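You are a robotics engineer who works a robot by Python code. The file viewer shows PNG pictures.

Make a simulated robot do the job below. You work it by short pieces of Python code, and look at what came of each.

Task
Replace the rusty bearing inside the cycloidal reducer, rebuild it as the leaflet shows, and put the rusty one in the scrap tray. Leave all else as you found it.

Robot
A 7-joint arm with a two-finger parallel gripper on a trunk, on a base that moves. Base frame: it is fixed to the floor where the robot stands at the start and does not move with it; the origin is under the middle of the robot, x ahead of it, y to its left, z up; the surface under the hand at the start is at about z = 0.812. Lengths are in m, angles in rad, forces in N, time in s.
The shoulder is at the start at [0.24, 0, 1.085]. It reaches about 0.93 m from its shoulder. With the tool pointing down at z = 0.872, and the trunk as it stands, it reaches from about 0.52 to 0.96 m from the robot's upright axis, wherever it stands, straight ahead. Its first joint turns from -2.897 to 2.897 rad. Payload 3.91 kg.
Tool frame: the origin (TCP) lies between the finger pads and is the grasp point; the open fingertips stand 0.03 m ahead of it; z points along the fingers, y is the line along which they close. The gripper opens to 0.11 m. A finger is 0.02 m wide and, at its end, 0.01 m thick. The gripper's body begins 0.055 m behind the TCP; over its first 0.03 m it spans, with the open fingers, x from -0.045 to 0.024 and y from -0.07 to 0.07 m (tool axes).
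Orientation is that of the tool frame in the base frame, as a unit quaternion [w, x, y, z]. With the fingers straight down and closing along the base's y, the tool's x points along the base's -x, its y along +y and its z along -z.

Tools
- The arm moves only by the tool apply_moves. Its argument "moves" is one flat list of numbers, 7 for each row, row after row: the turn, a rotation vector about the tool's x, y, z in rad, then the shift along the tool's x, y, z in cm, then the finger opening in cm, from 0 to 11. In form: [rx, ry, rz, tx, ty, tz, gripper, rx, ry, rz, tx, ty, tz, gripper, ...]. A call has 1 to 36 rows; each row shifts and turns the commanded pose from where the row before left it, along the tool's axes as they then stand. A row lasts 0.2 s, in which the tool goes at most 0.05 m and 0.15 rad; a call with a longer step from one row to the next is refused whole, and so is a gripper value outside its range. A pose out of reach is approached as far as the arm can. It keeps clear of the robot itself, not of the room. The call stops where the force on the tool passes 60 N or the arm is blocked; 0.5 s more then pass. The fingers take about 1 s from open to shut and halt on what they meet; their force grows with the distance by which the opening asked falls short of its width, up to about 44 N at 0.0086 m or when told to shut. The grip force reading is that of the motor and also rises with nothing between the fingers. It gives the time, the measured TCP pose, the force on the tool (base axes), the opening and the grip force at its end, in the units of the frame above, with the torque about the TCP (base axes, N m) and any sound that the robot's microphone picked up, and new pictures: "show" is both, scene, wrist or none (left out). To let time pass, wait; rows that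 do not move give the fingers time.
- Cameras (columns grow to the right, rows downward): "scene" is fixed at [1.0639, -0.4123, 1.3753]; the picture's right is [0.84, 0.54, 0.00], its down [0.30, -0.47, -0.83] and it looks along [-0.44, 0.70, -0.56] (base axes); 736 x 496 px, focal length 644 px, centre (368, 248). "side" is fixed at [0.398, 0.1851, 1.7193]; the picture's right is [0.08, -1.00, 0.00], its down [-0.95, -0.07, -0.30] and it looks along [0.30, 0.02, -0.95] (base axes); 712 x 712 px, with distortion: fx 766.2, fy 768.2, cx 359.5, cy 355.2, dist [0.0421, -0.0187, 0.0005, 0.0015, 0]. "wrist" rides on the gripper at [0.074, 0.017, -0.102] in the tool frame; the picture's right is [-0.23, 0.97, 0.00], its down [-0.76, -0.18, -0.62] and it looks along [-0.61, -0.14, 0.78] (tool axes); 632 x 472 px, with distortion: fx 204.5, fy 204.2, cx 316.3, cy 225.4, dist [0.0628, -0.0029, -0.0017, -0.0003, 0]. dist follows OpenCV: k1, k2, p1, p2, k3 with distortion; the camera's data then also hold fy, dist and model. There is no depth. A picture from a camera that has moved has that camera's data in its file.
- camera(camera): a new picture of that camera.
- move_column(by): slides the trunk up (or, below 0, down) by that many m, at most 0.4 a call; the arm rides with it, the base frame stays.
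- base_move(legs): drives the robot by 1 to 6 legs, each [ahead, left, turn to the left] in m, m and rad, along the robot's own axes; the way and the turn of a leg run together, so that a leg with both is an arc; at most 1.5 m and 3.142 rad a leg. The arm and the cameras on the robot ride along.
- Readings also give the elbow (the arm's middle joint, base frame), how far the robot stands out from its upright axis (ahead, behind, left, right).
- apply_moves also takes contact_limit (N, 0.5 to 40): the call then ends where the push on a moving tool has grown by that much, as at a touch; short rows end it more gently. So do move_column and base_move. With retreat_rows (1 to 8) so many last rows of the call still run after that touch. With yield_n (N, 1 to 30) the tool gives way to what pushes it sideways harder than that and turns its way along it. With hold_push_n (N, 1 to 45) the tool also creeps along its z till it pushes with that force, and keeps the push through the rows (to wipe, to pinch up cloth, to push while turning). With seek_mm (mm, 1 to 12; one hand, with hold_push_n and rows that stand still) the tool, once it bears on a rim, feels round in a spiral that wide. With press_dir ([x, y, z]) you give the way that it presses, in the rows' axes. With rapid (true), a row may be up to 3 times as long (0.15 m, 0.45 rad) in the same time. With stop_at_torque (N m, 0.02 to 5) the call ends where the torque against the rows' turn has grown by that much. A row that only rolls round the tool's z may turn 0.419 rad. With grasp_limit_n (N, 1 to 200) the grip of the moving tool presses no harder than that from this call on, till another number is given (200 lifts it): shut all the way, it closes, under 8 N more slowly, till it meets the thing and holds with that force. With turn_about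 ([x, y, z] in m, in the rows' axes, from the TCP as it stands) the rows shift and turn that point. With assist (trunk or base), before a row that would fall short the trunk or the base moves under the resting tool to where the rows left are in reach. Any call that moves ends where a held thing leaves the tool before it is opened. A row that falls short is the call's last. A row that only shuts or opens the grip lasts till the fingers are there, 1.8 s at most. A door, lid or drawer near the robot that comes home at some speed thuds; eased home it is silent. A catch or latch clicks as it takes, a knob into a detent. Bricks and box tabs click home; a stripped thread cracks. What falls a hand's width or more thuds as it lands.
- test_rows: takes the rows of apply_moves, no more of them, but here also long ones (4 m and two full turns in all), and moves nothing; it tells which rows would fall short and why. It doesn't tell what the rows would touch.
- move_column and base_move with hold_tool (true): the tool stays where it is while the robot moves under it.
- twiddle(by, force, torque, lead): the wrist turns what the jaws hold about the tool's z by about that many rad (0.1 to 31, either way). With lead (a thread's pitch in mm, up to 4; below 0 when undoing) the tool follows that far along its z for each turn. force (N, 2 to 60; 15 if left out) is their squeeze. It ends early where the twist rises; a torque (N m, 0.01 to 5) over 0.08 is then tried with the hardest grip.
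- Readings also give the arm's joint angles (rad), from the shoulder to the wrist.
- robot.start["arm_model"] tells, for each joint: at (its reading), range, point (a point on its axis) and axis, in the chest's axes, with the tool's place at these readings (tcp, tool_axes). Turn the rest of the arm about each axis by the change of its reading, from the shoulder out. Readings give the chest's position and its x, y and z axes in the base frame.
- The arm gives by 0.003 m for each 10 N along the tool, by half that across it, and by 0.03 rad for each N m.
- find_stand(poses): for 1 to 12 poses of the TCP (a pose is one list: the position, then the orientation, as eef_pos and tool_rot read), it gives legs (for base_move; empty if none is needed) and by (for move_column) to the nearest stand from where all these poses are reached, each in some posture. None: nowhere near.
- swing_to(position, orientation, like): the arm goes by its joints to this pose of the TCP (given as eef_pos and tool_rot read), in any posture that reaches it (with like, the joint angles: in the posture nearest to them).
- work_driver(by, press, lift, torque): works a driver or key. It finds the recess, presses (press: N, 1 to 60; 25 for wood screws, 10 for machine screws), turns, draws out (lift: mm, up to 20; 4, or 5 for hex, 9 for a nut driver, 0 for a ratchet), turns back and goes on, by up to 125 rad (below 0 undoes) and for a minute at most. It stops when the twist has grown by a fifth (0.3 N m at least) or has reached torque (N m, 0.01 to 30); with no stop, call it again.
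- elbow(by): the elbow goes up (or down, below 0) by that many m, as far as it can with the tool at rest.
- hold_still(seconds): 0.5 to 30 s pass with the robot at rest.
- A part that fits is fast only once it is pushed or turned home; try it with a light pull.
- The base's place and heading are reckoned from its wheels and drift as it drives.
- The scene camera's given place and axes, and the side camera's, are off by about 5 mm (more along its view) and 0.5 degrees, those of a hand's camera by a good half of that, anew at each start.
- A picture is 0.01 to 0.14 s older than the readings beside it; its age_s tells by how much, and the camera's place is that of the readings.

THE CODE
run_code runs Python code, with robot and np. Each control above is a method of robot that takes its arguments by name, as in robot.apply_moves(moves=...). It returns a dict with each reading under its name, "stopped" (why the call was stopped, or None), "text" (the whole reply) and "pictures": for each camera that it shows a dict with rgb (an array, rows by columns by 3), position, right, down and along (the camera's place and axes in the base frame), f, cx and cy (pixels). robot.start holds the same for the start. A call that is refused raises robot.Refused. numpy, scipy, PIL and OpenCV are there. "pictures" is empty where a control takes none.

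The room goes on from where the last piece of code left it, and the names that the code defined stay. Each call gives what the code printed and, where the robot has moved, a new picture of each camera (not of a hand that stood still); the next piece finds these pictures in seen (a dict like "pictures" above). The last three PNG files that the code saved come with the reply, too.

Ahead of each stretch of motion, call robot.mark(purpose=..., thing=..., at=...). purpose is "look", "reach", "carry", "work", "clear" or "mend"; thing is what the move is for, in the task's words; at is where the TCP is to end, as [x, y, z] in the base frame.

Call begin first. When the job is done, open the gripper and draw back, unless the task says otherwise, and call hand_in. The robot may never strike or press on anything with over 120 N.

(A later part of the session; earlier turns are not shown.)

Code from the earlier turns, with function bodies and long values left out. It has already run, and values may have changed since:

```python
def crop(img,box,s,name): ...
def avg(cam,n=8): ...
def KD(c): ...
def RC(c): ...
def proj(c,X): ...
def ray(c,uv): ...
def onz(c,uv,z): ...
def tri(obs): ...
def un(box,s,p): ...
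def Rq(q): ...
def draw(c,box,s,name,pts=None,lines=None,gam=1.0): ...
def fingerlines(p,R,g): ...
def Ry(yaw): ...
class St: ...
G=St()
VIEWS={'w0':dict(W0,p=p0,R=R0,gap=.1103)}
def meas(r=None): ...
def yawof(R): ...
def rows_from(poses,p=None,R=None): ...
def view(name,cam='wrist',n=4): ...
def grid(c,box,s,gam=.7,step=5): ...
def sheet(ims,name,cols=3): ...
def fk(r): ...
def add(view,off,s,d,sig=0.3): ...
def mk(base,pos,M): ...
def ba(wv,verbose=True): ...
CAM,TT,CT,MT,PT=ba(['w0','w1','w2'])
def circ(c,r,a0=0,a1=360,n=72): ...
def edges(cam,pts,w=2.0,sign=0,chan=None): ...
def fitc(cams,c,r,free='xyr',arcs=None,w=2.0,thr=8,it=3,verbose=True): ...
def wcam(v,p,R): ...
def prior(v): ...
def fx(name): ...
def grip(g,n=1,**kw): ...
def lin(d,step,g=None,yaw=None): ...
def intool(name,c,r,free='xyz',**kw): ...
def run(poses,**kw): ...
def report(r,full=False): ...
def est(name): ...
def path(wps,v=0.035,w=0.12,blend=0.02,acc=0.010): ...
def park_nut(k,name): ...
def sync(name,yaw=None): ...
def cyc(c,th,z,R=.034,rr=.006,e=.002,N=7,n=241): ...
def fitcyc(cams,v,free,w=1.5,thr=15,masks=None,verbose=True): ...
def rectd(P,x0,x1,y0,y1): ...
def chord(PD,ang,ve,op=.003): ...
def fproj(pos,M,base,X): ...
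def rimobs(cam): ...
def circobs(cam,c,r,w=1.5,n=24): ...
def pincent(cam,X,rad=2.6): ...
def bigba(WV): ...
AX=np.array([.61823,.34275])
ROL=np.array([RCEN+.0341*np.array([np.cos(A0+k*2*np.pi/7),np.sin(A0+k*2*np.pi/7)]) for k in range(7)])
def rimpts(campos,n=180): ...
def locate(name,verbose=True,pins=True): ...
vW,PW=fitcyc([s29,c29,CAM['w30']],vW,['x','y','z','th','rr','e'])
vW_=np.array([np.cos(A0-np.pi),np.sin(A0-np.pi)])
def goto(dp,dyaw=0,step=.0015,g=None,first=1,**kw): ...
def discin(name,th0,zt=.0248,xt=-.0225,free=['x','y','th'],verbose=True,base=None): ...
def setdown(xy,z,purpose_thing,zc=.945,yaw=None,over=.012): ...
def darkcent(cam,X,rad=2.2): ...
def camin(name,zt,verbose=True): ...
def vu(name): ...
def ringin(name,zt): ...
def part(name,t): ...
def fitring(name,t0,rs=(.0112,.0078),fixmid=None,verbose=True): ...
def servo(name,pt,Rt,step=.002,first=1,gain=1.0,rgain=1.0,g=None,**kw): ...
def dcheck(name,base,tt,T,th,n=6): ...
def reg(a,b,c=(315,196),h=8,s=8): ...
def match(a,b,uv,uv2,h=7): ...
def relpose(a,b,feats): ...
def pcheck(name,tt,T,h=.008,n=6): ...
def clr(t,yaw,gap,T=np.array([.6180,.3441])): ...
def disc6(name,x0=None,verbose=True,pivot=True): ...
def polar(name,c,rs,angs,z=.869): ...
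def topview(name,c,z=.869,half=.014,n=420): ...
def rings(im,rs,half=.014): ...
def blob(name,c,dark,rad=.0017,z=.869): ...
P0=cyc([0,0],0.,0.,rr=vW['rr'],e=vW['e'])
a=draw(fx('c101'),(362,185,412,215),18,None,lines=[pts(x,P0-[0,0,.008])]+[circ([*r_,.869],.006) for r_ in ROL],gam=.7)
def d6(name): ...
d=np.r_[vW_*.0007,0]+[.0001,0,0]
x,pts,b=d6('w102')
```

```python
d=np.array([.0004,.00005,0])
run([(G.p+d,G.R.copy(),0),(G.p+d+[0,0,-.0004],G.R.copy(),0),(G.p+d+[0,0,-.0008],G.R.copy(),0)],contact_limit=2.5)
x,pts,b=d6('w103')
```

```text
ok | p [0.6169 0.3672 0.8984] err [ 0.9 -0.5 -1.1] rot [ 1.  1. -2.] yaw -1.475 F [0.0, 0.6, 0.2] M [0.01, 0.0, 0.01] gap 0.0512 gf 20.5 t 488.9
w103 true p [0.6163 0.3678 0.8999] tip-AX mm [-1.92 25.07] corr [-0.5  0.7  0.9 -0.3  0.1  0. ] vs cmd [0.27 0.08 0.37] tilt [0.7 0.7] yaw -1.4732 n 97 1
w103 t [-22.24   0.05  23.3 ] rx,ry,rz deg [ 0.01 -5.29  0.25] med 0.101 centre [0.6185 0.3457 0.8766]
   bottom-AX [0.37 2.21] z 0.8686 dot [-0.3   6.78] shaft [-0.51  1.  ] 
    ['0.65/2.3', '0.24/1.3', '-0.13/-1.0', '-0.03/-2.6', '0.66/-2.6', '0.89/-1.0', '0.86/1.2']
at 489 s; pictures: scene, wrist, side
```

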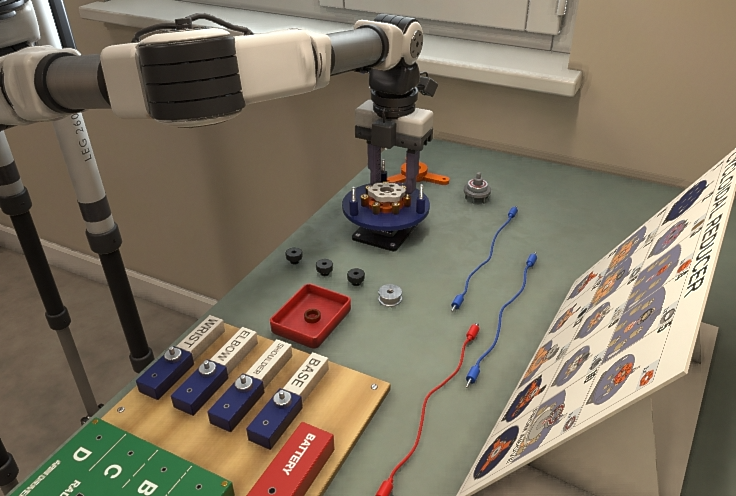

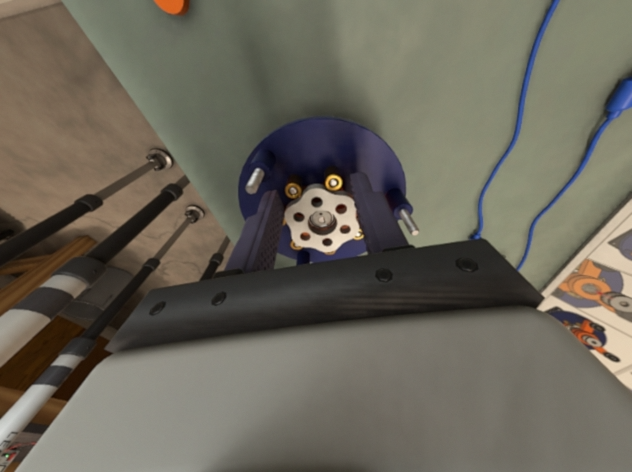

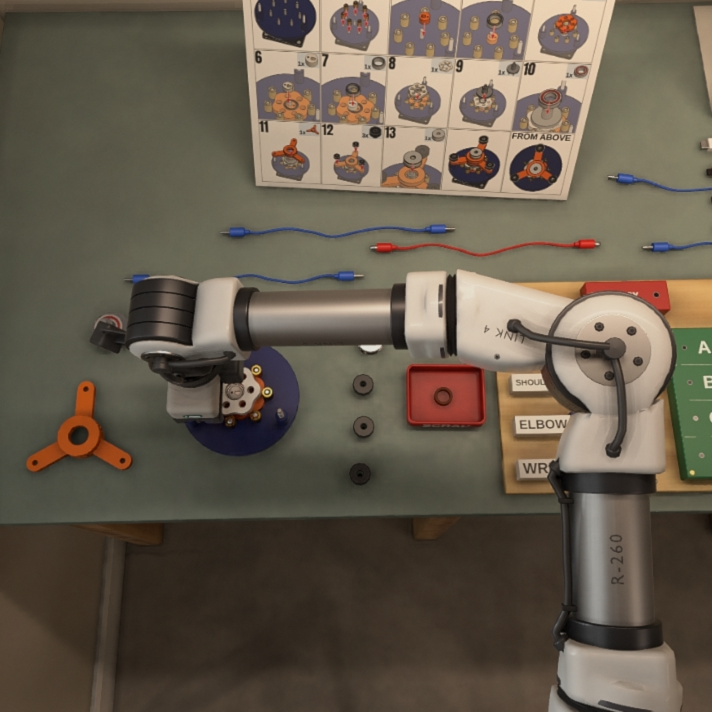

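```python
goto([0,0,-.0015],step=.0005,contact_limit=2.5)
x,pts,b=d6('w104')
```

```text
ok | p [0.6159 0.3667 0.8989] err [-0.1 -1.   0.9] rot [ 1.  1. -2.] yaw -1.475 F [0.1, 0.0, 1.0] M [-0.03, -0.04, 0.01] gap 0.0512 gf 20.9 t 489.7
w104 true p [0.6163 0.3676 0.8984] tip-AX mm [-1.88 24.94] corr [ 0.7  0.3 -0.3 -0.3 -0.   0.1] vs cmd [ 0.32 -0.1   0.4 ] tilt [0.4 2.4] yaw -1.4732 n 94 2
w104 t [-22.29   0.02  23.37] rx,ry,rz deg [-0.04 -5.37  0.3 ] med 0.1 centre [0.6185 0.3455 0.875 ]
   bottom-AX [0.39 2.02] z 0.8670 dot [-0.3   6.61] shaft [-0.6   0.53] 
    ['0.46/0.7', '0.09/-0.3', '-0.16/-2.6', '0.12/-4.2', '0.80/-4.2', '0.84/-2.6', '0.70/-0.4']
at 490 s; pictures: scene, wrist, side
```

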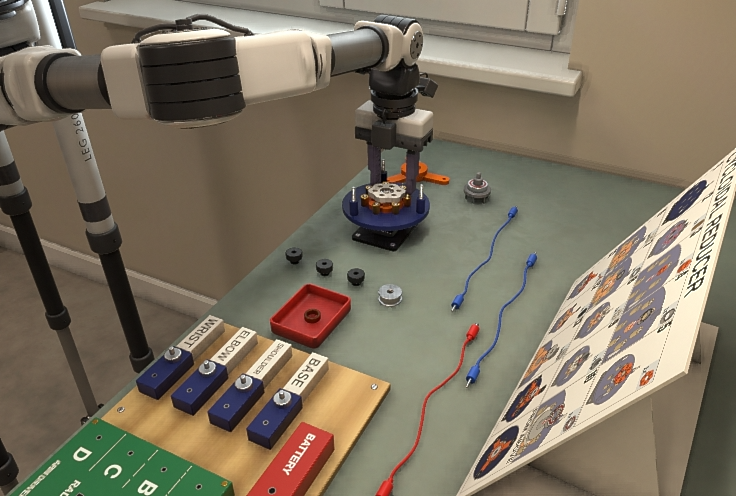

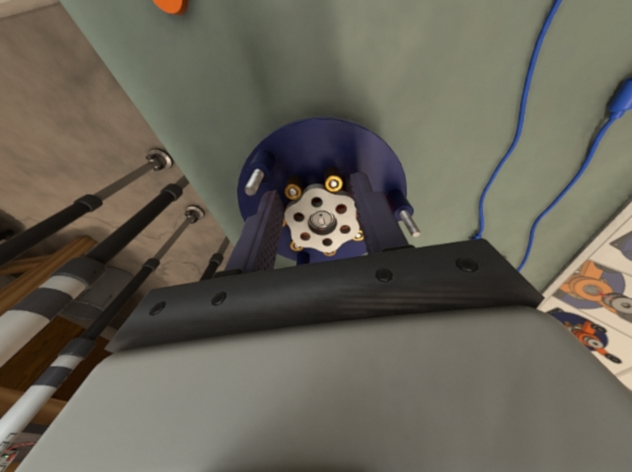

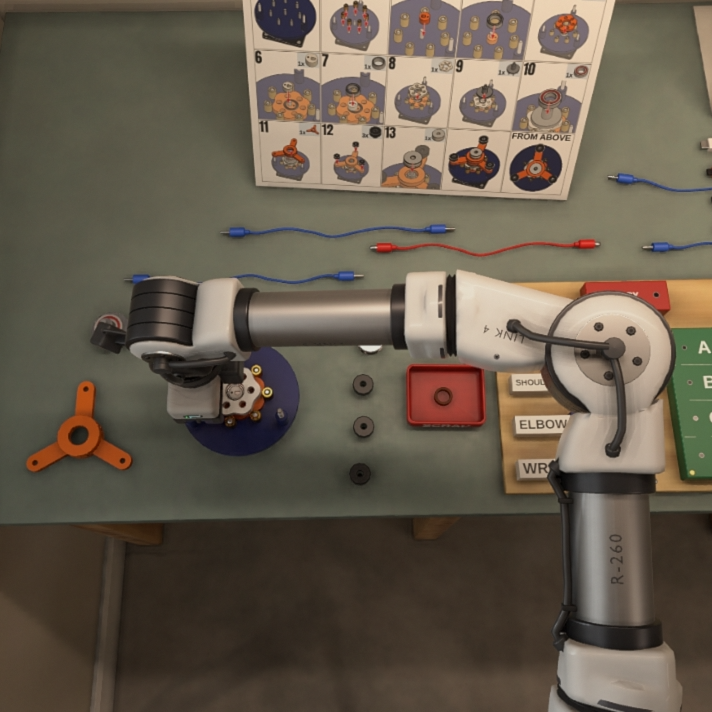

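```python
goto([0,0,-.002],step=.0006,contact_limit=2.5)
x,pts,b=d6('w105')
if not G.last['stopped'] and np.degrees(x[4])>-5.8:
    ps=[(G.p+np.array([-.0002,-.0004,0])*min(1,(k+1)/3)+[0,0,-.0006*(k+1)],G.R.copy(),0) for k in range(6)]
    run(ps,contact_limit=4)
    x,pts,b=d6('w106')
    sheet([draw(VIEWS[n],(236,130,406,270),5,None) for n in ['w32','w106']],'a.png',2)
```

```text
ok | p [0.6163 0.3683 0.8949] err [ 0.3  0.6 -1.1] rot [ 1.  1. -2.] yaw -1.475 F [0.4, 1.5, 0.1] M [0.01, -0.02, 0.01] gap 0.0512 gf 20.8 t 490.9
w105 true p [0.6164 0.3677 0.896 ] tip-AX mm [-1.83 25.  ] corr [ 0.7 -0.5  0.4 -0.6  0.1  0.1] vs cmd [ 0.42 -0.01  0.02] tilt [-1.3  1.3] yaw -1.4736 n 86 2
w105 t [-22.39   0.01  23.53] rx,ry,rz deg [-0.15 -5.36  0.34] med 0.102 centre [0.6186 0.3454 0.8725]
   bottom-AX [0.44 1.97] z 0.8645 dot [-0.26  6.9 ] shaft [-0.36  0.72] 
    ['0.41/-1.8', '0.02/-2.8', '-0.21/-5.1', '0.14/-6.7', '0.87/-6.7', '0.87/-5.2', '0.68/-2.9']
ok | p [0.6155 0.3667 0.8943] err [-0.3 -0.6  1.9] rot [ 1.  1. -2.] yaw -1.475 F [1.6, -0.3, 5.0] M [-0.04, 0.03, 0.01] gap 0.0512 gf 20.2 t 492.4
w106 true p [0.6157 0.3673 0.8942] tip-AX mm [-2.49 24.6 ] corr [ 0.2  0.2 -0.1 -0.6 -0.1  0.2] vs cmd [-0.1   0.01  1.78] tilt [0.5 1. ] yaw -1.4728 n 84 2
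w106 t [-22.48   0.02  23.61] rx,ry,rz deg [-0.14 -5.14  0.26] med 0.103 centre [0.618  0.345  0.8706]
   bottom-AX [-0.19  1.52] z 0.8626 dot [-0.66  6.45] shaft [-0.53  0.35] 
    ['-0.00/-3.8', '0.10/-4.7', '0.36/-7.0', '0.86/-8.5', '0.70/-8.6', '0.16/-7.1', '-0.03/-4.9']
at 492 s; pictures: scene, wrist, side, a.png
```

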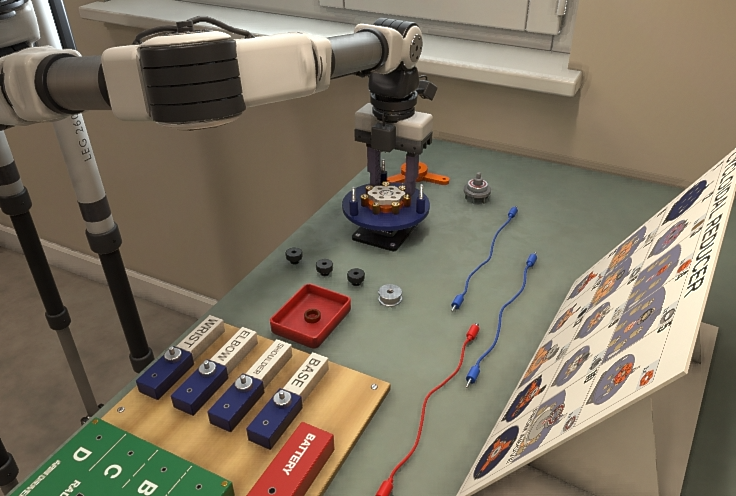

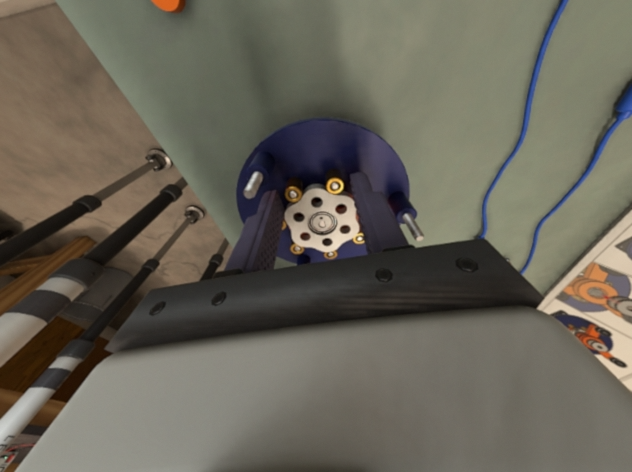

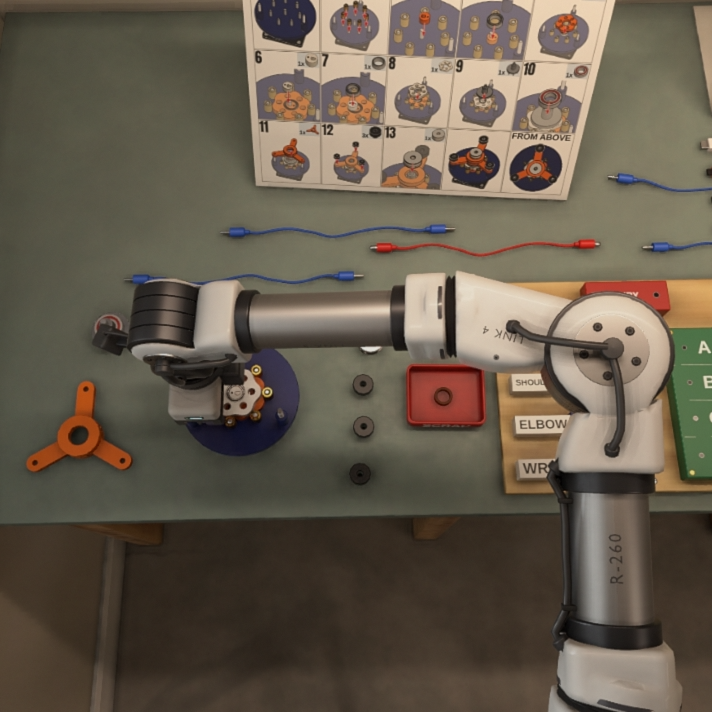

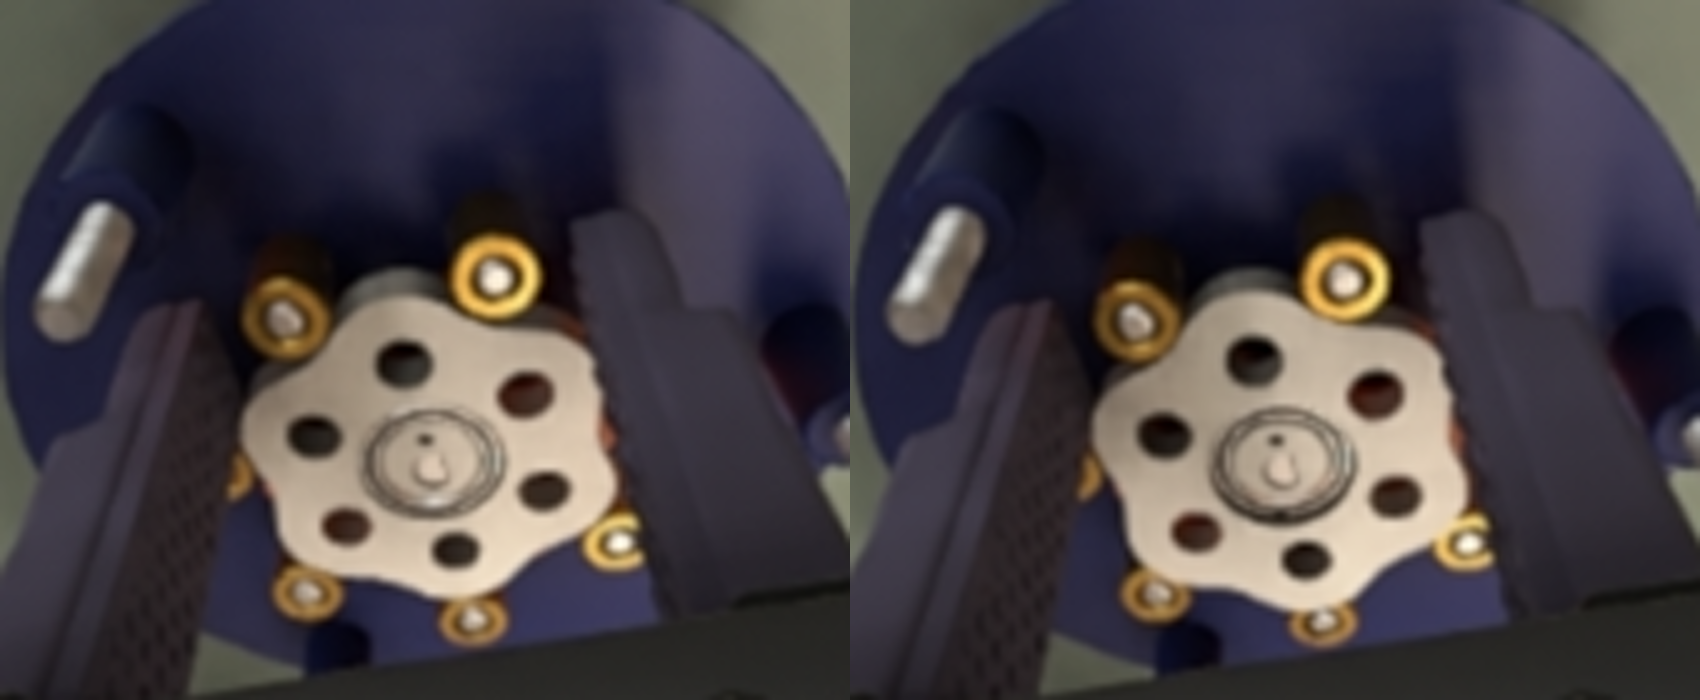

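```python
robot.mark(purpose='clear',thing='white disc',at=[.6155,.3690,.945])
run([(G.p+[0,0,.0013],G.R.copy(),0),(G.p+[0,0,.0013],G.R.copy(),6.0),(G.p+[0,0,.0013],G.R.copy(),6.0)])
d6.x=np.array([-.0226,0,.0248,0,-.04,.005])
x,pts,b=d6('w107')
sheet([draw(VIEWS[n],(236,130,406,270),5,None) for n in ['w31','w107']],'a.png',2)
```

```text
ok | p [0.6154 0.3667 0.8941] err [-0.4 -0.6  0.4] rot [ 1.  1. -2.] yaw -1.475 F [0.2, 0.3, -0.8] M [0.0, 0.0, 0.0] gap 0.0598 gf 0.1 t 493.2
    ['mean force: [0.23, 0.03, 0.18]']
w107 true p [0.6157 0.3673 0.8937] tip-AX mm [-2.53 24.53] corr [ 0.3  0.1 -0.5 -0.6  0.2  0.1] vs cmd [-0.11 -0.05  0.02] tilt [-0.2  0.6] yaw -1.4730 n 88 4
w107 t [-23.04   0.06  24.21] rx,ry,rz deg [ 0.1  -0.23  0.63] med 0.101 centre [0.618  0.3443 0.8695]
   bottom-AX [-0.23  1.57] z 0.8615 dot [-0.74  6.41] shaft [-0.58  0.27] 
    ['-0.06/-7.4', '0.16/-7.5', '0.50/-7.6', '0.83/-7.6', '0.50/-7.6', '0.06/-7.5', '-0.11/-7.4']
at 493 s; pictures: scene, wrist, side, a.png
```

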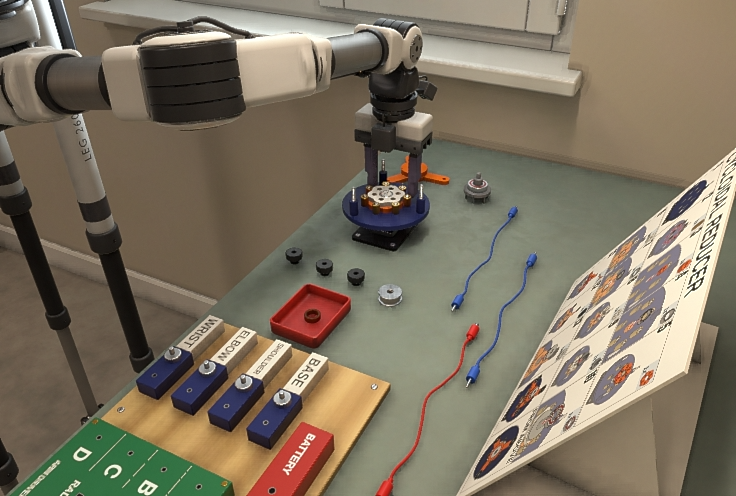

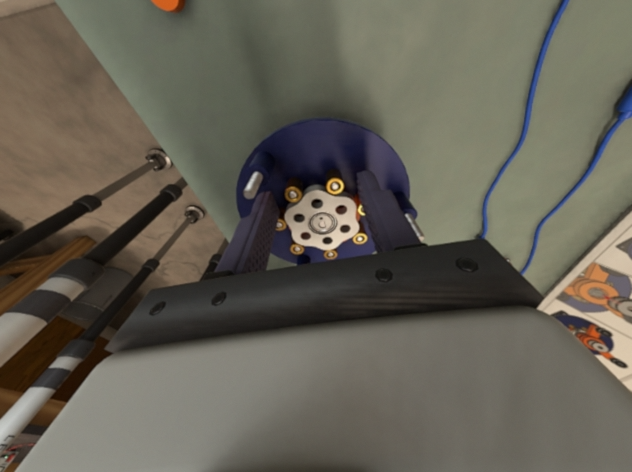

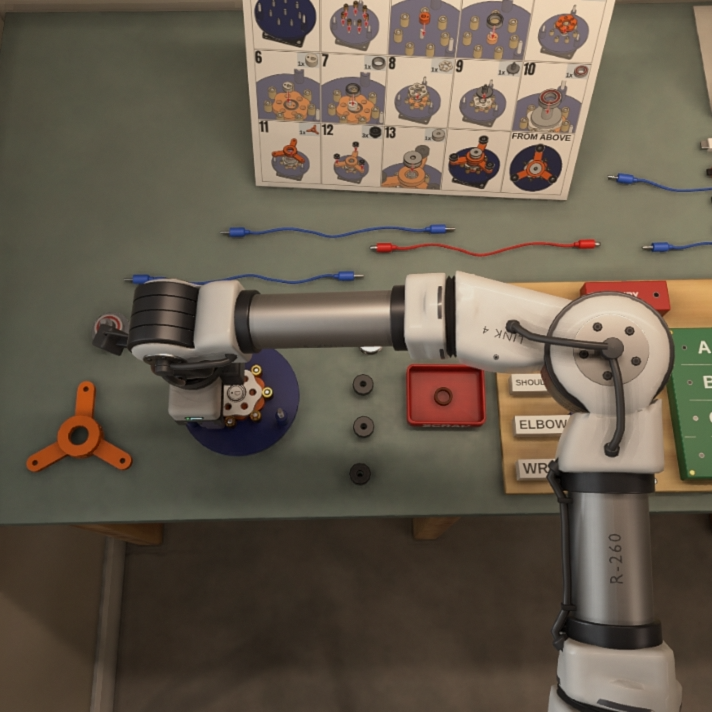

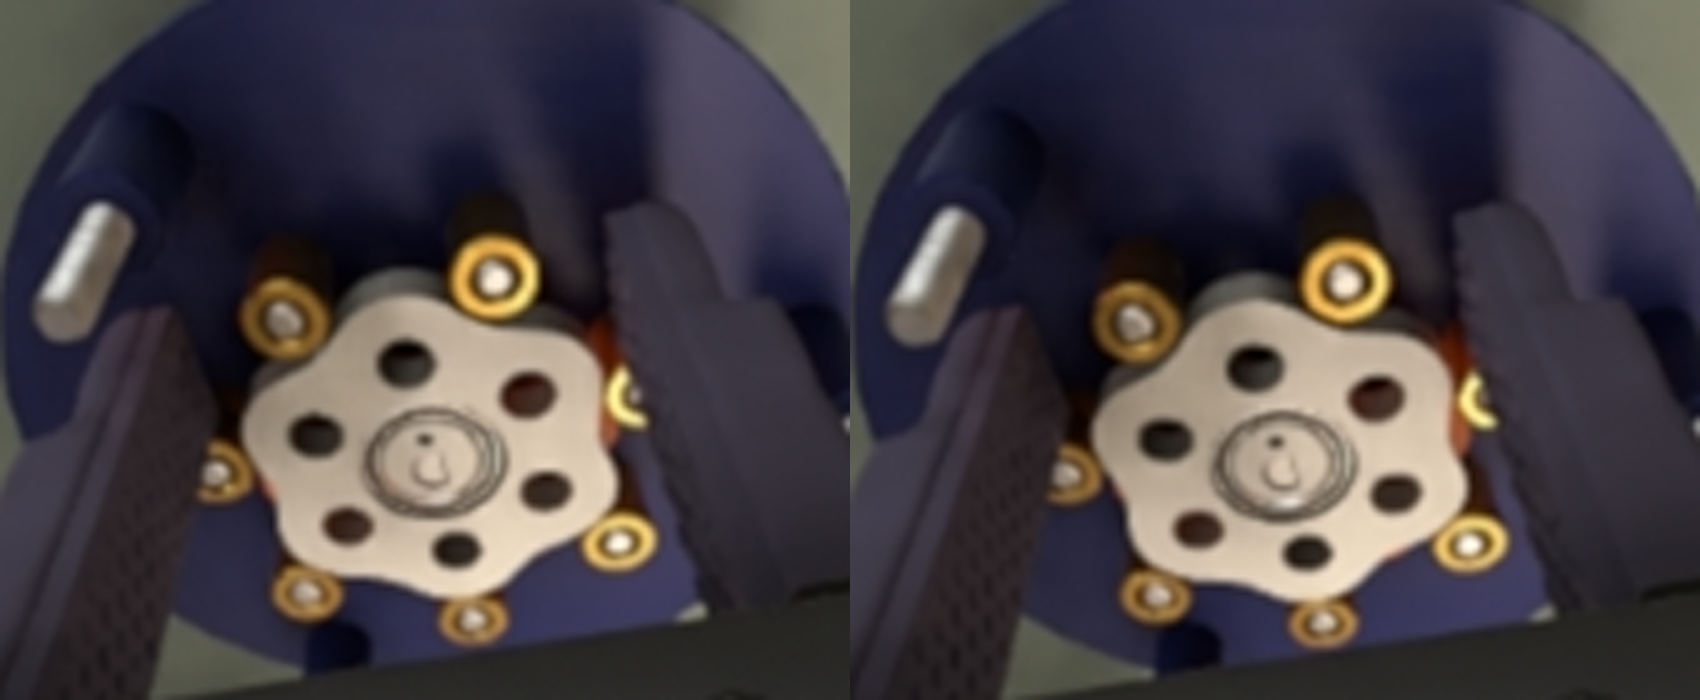

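```python
ims=[]
for n in ['w25','w26','w27','w28','w29','w30']:
    v=VIEWS[n]; print(n,v['p'],'yaw %.4f'%yawof(v['R']),v['gap'], TT.get(n,(None,))[0], yawof(TT[n][1]) if n in TT else None)
    ims.append(draw(v,(236,130,396,260),4,None))
sheet(ims,'a.png',3)
view('s107','side',8);view('c107','scene',8)
sheet([draw(fx(n),(80,300,140,360),10,None) for n in ['s29','s107']]+[draw(fx('c107'),(450,160,510,220),10,None)],'b.png',3)
sheet([draw(fx(n),(440,130,520,220),10,None) for n in ['c28','c29']],'c.png',2)
```

```text
w25 [0.6183 0.3418 0.9448] yaw -0.0060 0.0298 [0.6179 0.3428 0.9452] -0.004851397700589374
w26 [0.6178 0.3432 0.9164] yaw -0.0000 0.0151 [0.6178 0.3424 0.9158] 0.00024799262242826447
w27 [0.6164 0.3439 0.9448] yaw 0.0020 0.015 [0.6183 0.3428 0.9436] 0.003000359524931448
w28 [0.6986 0.5196 0.8611] yaw -0.0000 0.015 [0.699  0.5197 0.8606] 0.0014792740150117048
w29 [0.6987 0.5195 0.8611] yaw -0.0000 0.0262 [0.6991 0.5196 0.8606] 0.0014028456276037253
w30 [0.6163 0.3679 0.9053] yaw -1.4845 0.0598 [0.6161 0.3671 0.9051] -1.4828948867225749
at 493 s; pictures: a.png, b.png, c.png
```

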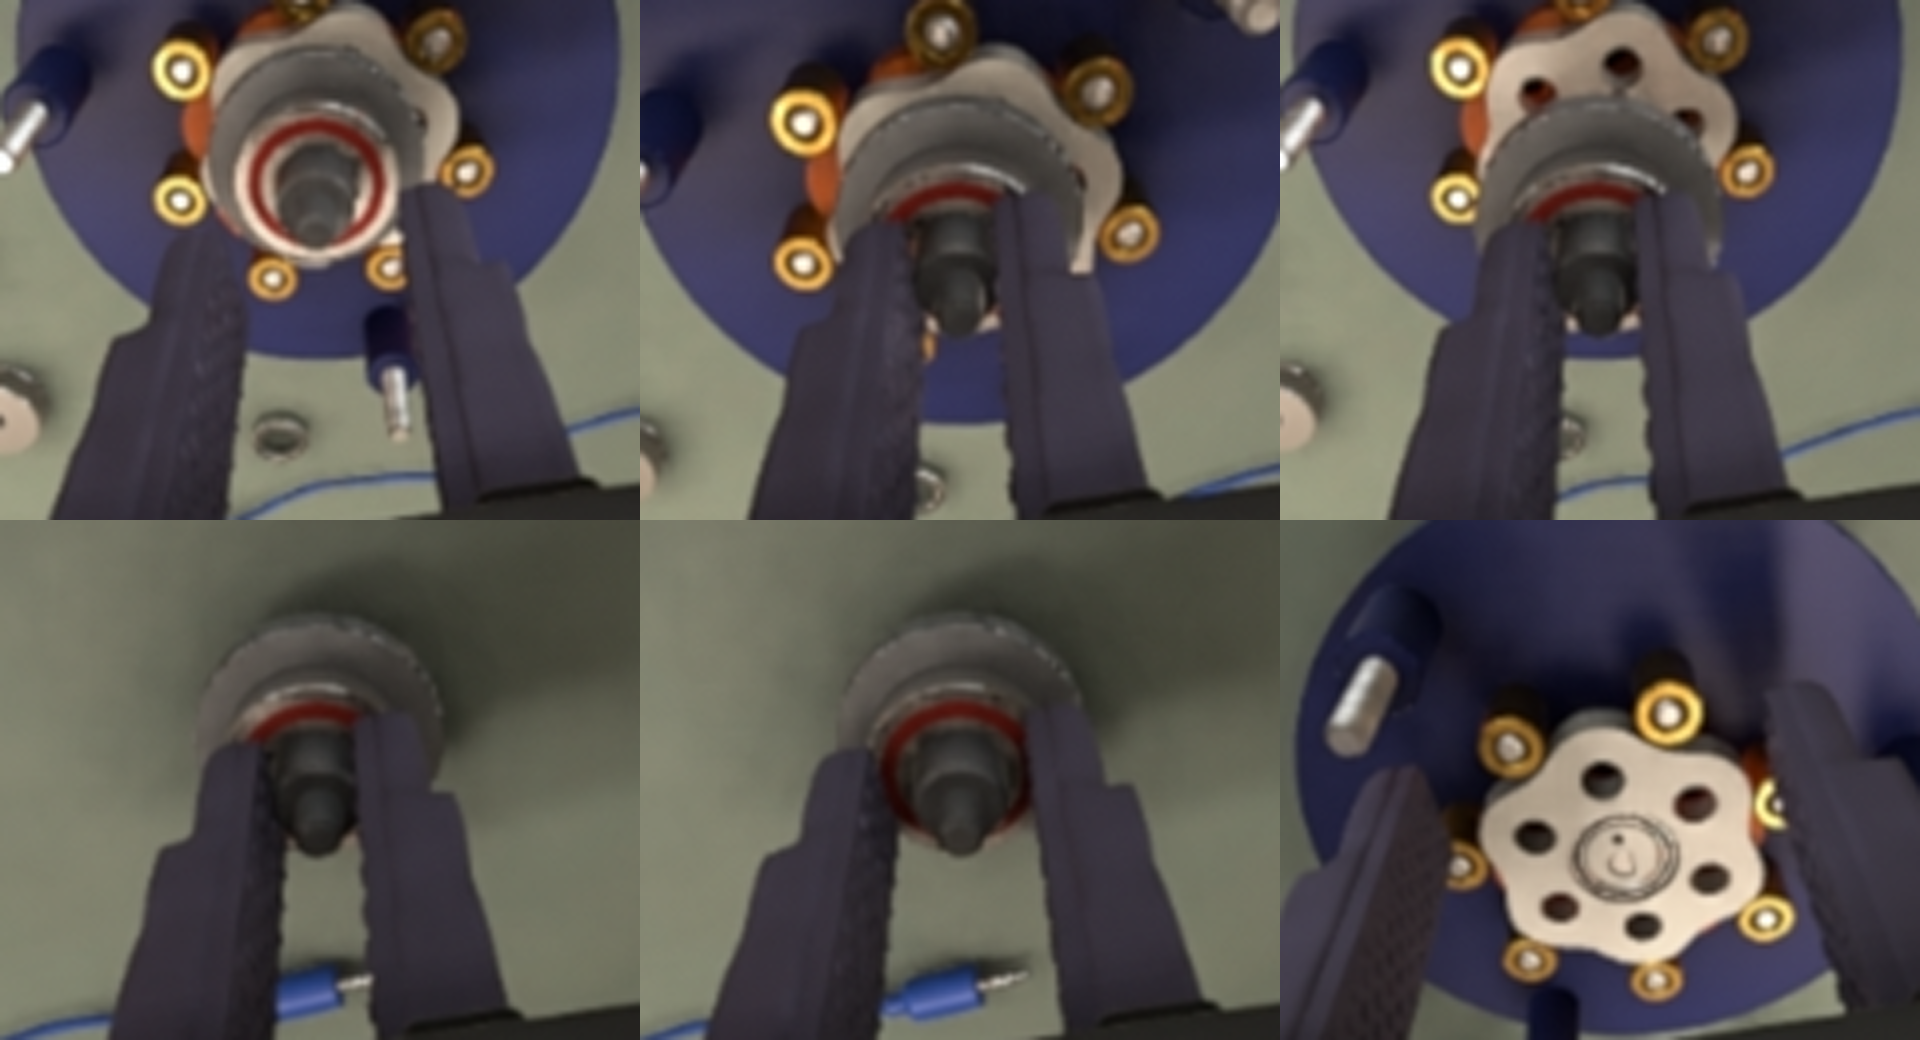

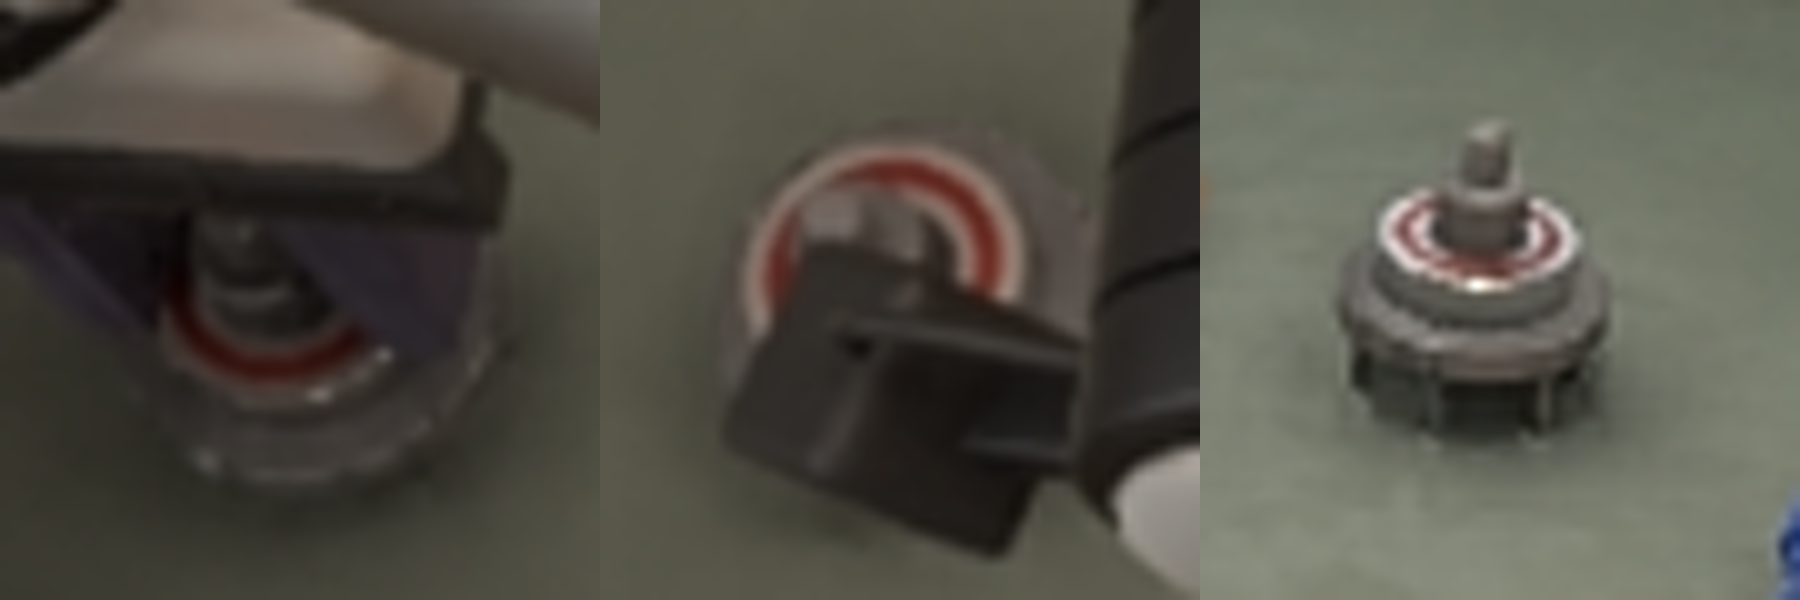

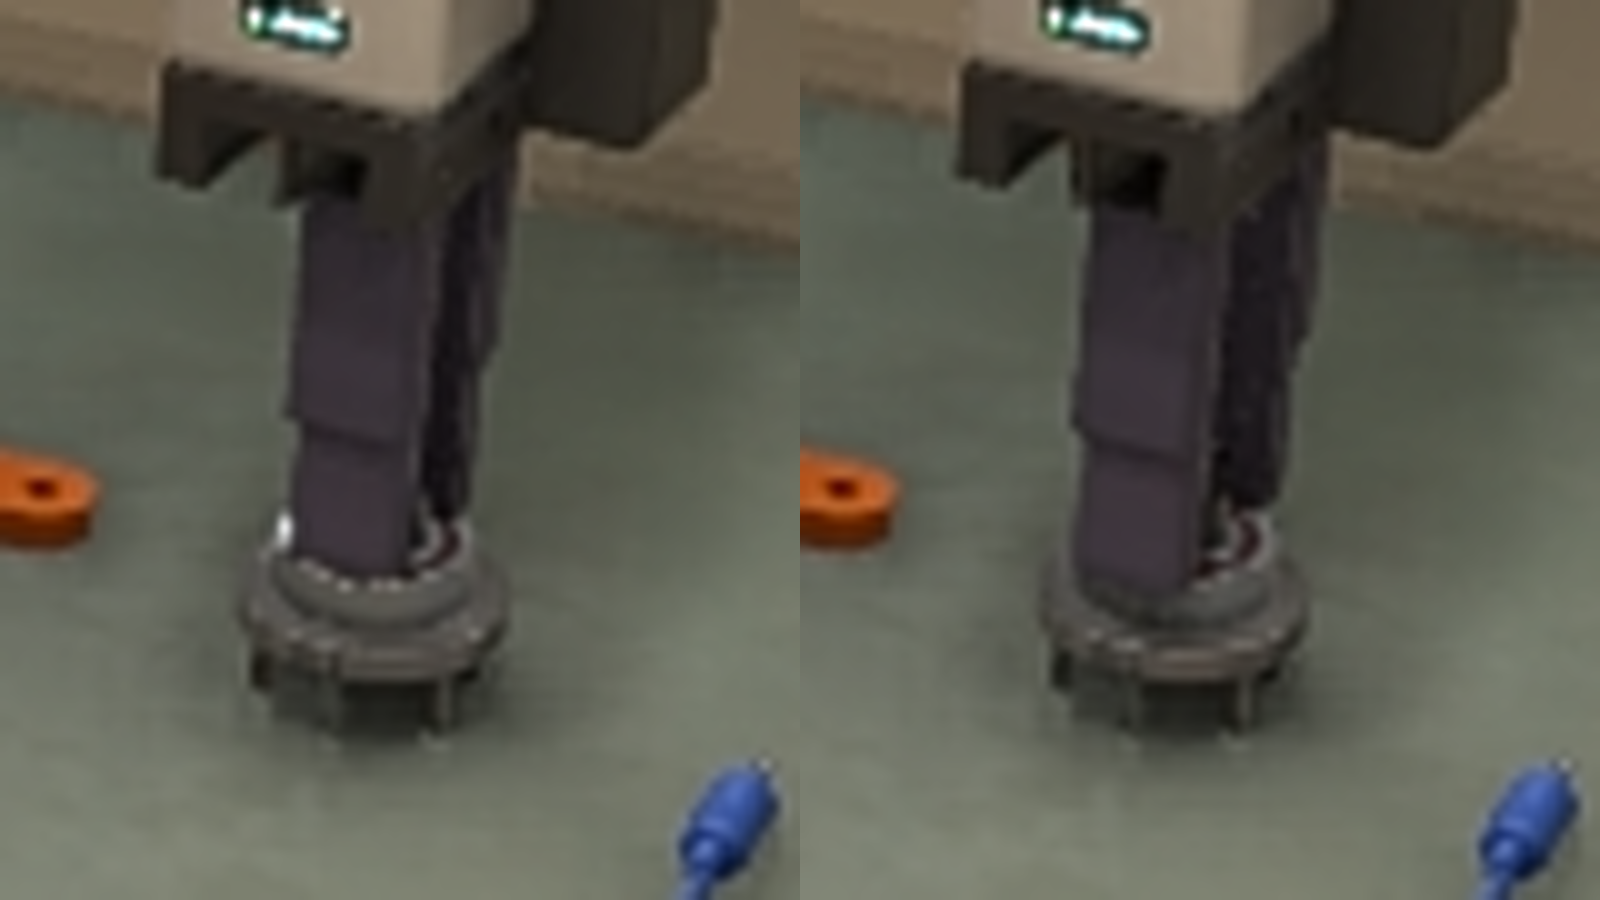

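```python
q=G.p[:2]+.0015*vW_
robot.mark(purpose='reach',thing='output plate',at=[.6990,.5196,.861])
run(path([((*q,.903),None,None),((*q,.95),None,None),((.6990,.5196,.94),0.0,2.6),((.6990,.5196,.884),None,None)],blend=.02,acc=.008,v=.03,w=.13))
view('w108',n=6);est('w108');view('s108','side',8)
def redring(name,zt,rs=(.0147,.0111),arcs=None,free='xy',verbose=True):
    p,R=TT[name];cam=dict(CAM[name]);im=cam['rgb'].astype(float)
    red=np.clip((im[...,0]-im[...,1])*2+60,0,255); cam['rgb']=np.repeat(red[...,None],3,2).astype(np.uint8)
    out=[]
    for r in rs:
        c,r2=fitc([cam],p+R@[0,0,zt],r,free,arcs=[arcs] if arcs else None,w=1.6,thr=25,verbose=False); t=R.T@(c-p); out.append(t)
        if verbose: print(name,'r %.2f'%(r2*1000),'t',(t*1000).round(2),'world',c)
    return np.mean(out,0)
zb=.9158-.0325
redring('w25',TT['w25'][0][2]-zb,free='xyr');redring('w108',TT['w108'][0][2]-(.8606-.0325),free='xyr');redring('w29',.0325,free='xyr')
sheet([draw(VIEWS[n],(256,130,376,240),6,None) for n in ['w25','w108','w29']],'a.png',3)
```

```text
ok | p [0.6992 0.5186 0.8842] err [ 0.2 -1.   0.2] rot [ 2.  2. -8.] yaw -0.008 F [-0.5, 0.5, -0.6] M [-0.02, 0.0, 0.02] gap 0.0258 gf 0.0 t 497.4
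w25 r 14.77 t [-1.27 -0.88 61.9 ] world [0.619  0.3421 0.8833]
w25 r 11.69 t [-1.23 -0.86 61.9 ] world [0.6189 0.3421 0.8833]
w108 r 14.69 t [-0.79  0.86 56.06] world [0.6998 0.5199 0.8281]
w108 r 11.63 t [-0.81  0.81 56.06] world [0.6998 0.5199 0.8281]
w29 r 14.74 t [-1.06 -0.04 32.5 ] world [0.7001 0.5196 0.8281]
w29 r 11.70 t [-1.08 -0.03 32.5 ] world [0.7002 0.5197 0.8281]
at 497 s; pictures: scene, wrist, side
```

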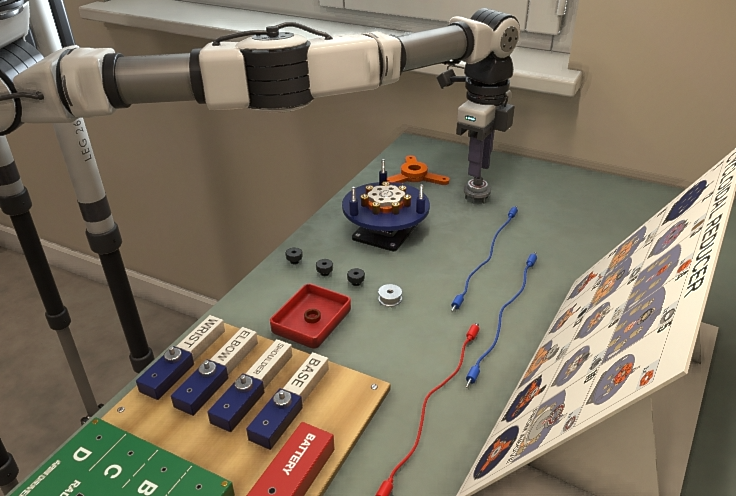

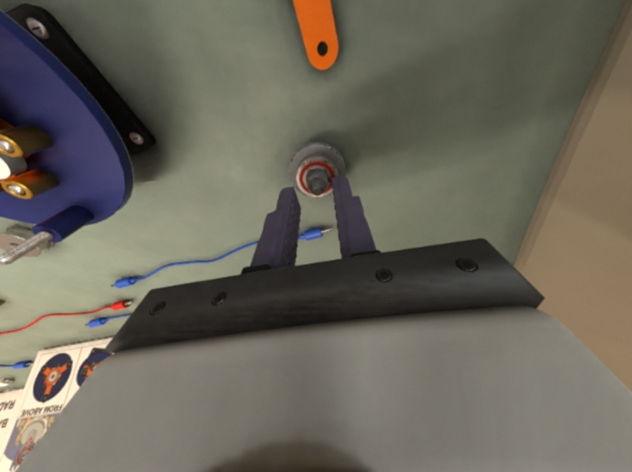

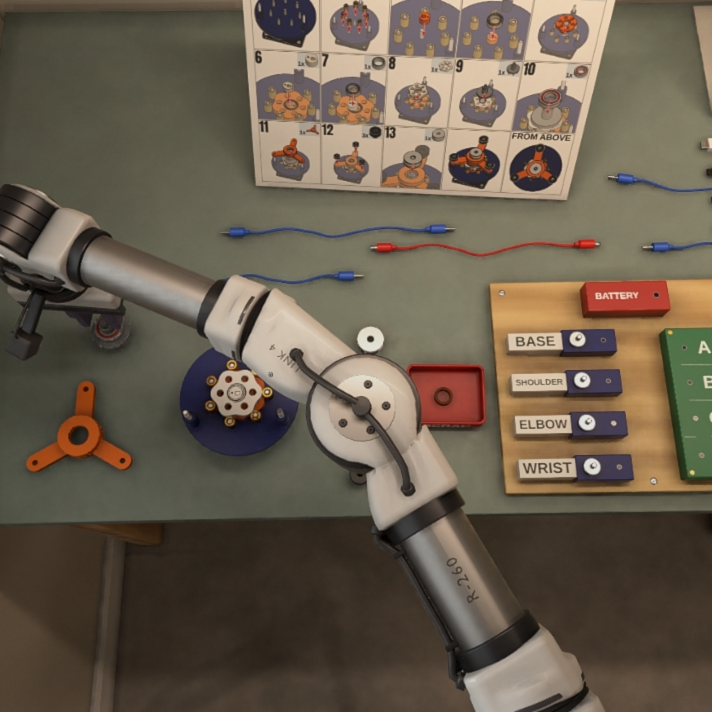

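```python
goto([-.0001,.0005,.8615-G.p[2]],dyaw=.002,step=.003,first=2,contact_limit=3)
view('w109',n=6);est('w109')
redring('w109',.0325,rs=(.01474,.0117));redring('w29',.0325,rs=(.01474,.0117))
p,R=TT['w109'];print(p,yawof(R))
sheet([draw(VIEWS[n],(256,130,376,240),6,None) for n in ['w29','w109']]+[draw(fx('s108'),(198,355,278,430),9,None)],'a.png',3)
```

```text
ok | p [0.7009 0.5203 0.8611] err [ 2.   0.2 -0.4] rot [  4.   2. -10.] yaw -0.008 F [0.3, 0.1, -0.3] M [-0.03, -0.02, -0.03] gap 0.0258 gf 0.1 t 499.4
w109 r 14.74 t [-0.09  0.21 32.5 ] world [0.701  0.5202 0.8294]
w109 r 11.70 t [-0.18  0.14 32.5 ] world [0.7011 0.5202 0.8294]
w29 r 14.74 t [-1.06 -0.05 32.5 ] world [0.7001 0.5196 0.8281]
w29 r 11.70 t [-1.08 -0.02 32.5 ] world [0.7002 0.5197 0.8281]
[0.701  0.5198 0.8619] -0.006144096256774245
at 499 s; pictures: scene, wrist, side
```

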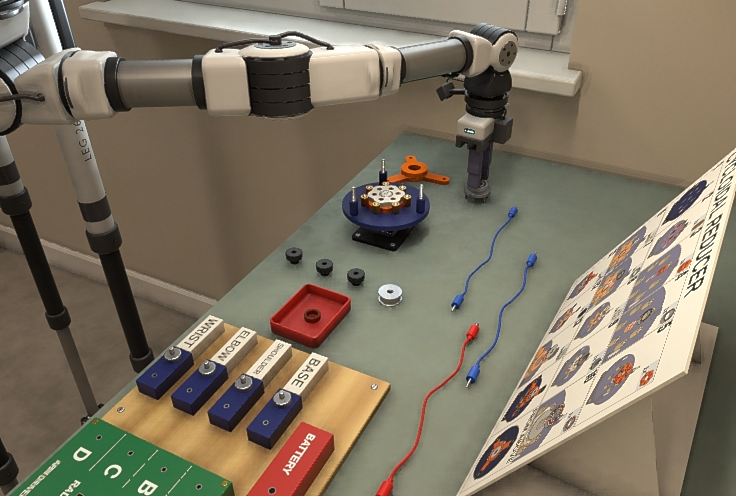

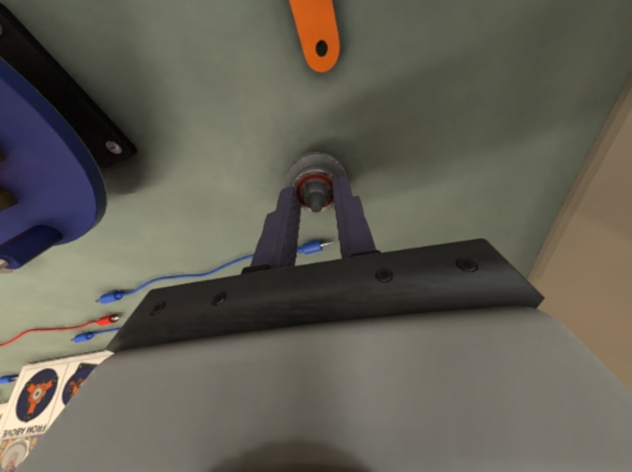

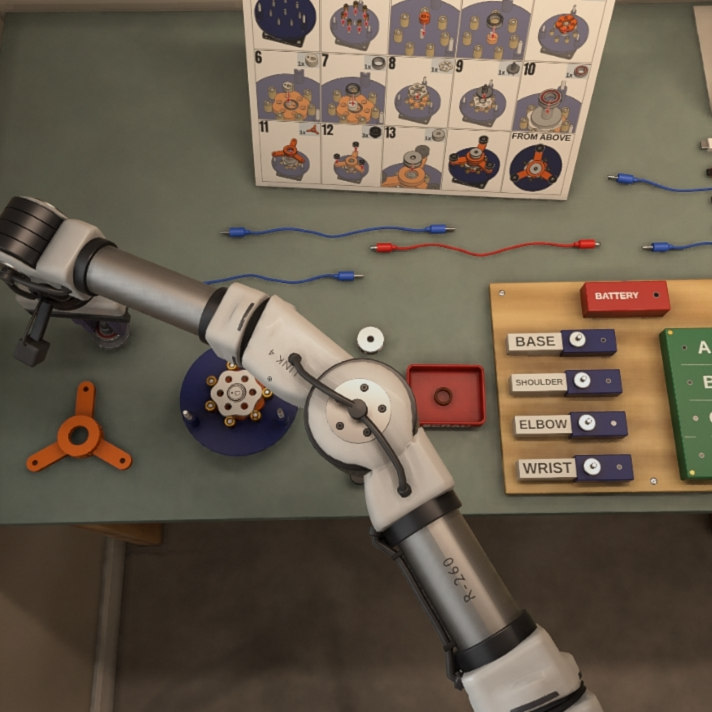

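```python
goto([0,0,-.0007],step=.0007,contact_limit=2)
grip(0,grasp_limit_n=30)
view('w110',n=8);est('w110');view('c110','scene',8)
redring('w110',.0325,rs=(.01474,.0117));redring('w28',.0325,rs=(.01474,.0117));redring('w26',.0325,rs=(.01474,.0117));redring('w27',.0325,rs=(.01474,.0117))
p,R=TT['w110'];print(p,yawof(R),R[:2,2], TT['w28'][1][:2,2], TT['w26'][1][:2,2])
sheet([draw(VIEWS[n],(266,140,366,230),8,None,gam=.7) for n in ['w28','w110']],'a.png',2)
sheet([draw(fx(n),(455,165,505,215),14,None,gam=.7) for n in ['c28','c110']],'b.png',2)
```

```text
ok | p [0.7006 0.5204 0.8609] err [1.7 0.3 0.1] rot [  4.   2. -10.] yaw -0.008 F [0.0, -0.2, -0.6] M [-0.01, -0.02, 0.0] gap 0.0258 gf 0.2 t 499.8
ok | p [0.7006 0.5204 0.8608] err [1.7 0.3 0. ] rot [ 4.  2. -8.] yaw -0.006 F [0.1, -0.2, -0.5] M [0.02, 0.01, 0.0] gap 0.0148 gf 29.5 t 501.2
    ['mean force: [0.04, 0.01, 0.18]']
w110 r 14.74 t [-0.48  0.04 32.5 ] world [0.7011 0.5201 0.8291]
w110 r 11.70 t [-0.5  -0.07 32.5 ] world [0.7012 0.52   0.8291]
w28 r 14.74 t [-1.02 -0.58 32.5 ] world [0.7001 0.5192 0.8281]
w28 r 11.70 t [-1.19 -0.78 32.5 ] world [0.7002 0.519  0.8281]
w26 r 14.74 t [-0.99 -0.6  32.5 ] world [0.6188 0.3418 0.8833]
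w26 r 11.70 t [-0.95 -0.49 32.5 ] world [0.6188 0.3419 0.8833]
w27 r 14.74 t [-0.96 -0.58 32.5 ] world [0.6194 0.3422 0.9111]
w27 r 11.70 t [-1.02 -0.59 32.5 ] world [0.6195 0.3422 0.9111]
[0.7007 0.5199 0.8616] -0.004647080886847642 [-0.0008  0.0052] [0.0005 0.0009] [0.0024 0.0014]
at 501 s; pictures: scene, wrist, side, a.png, b.png
```

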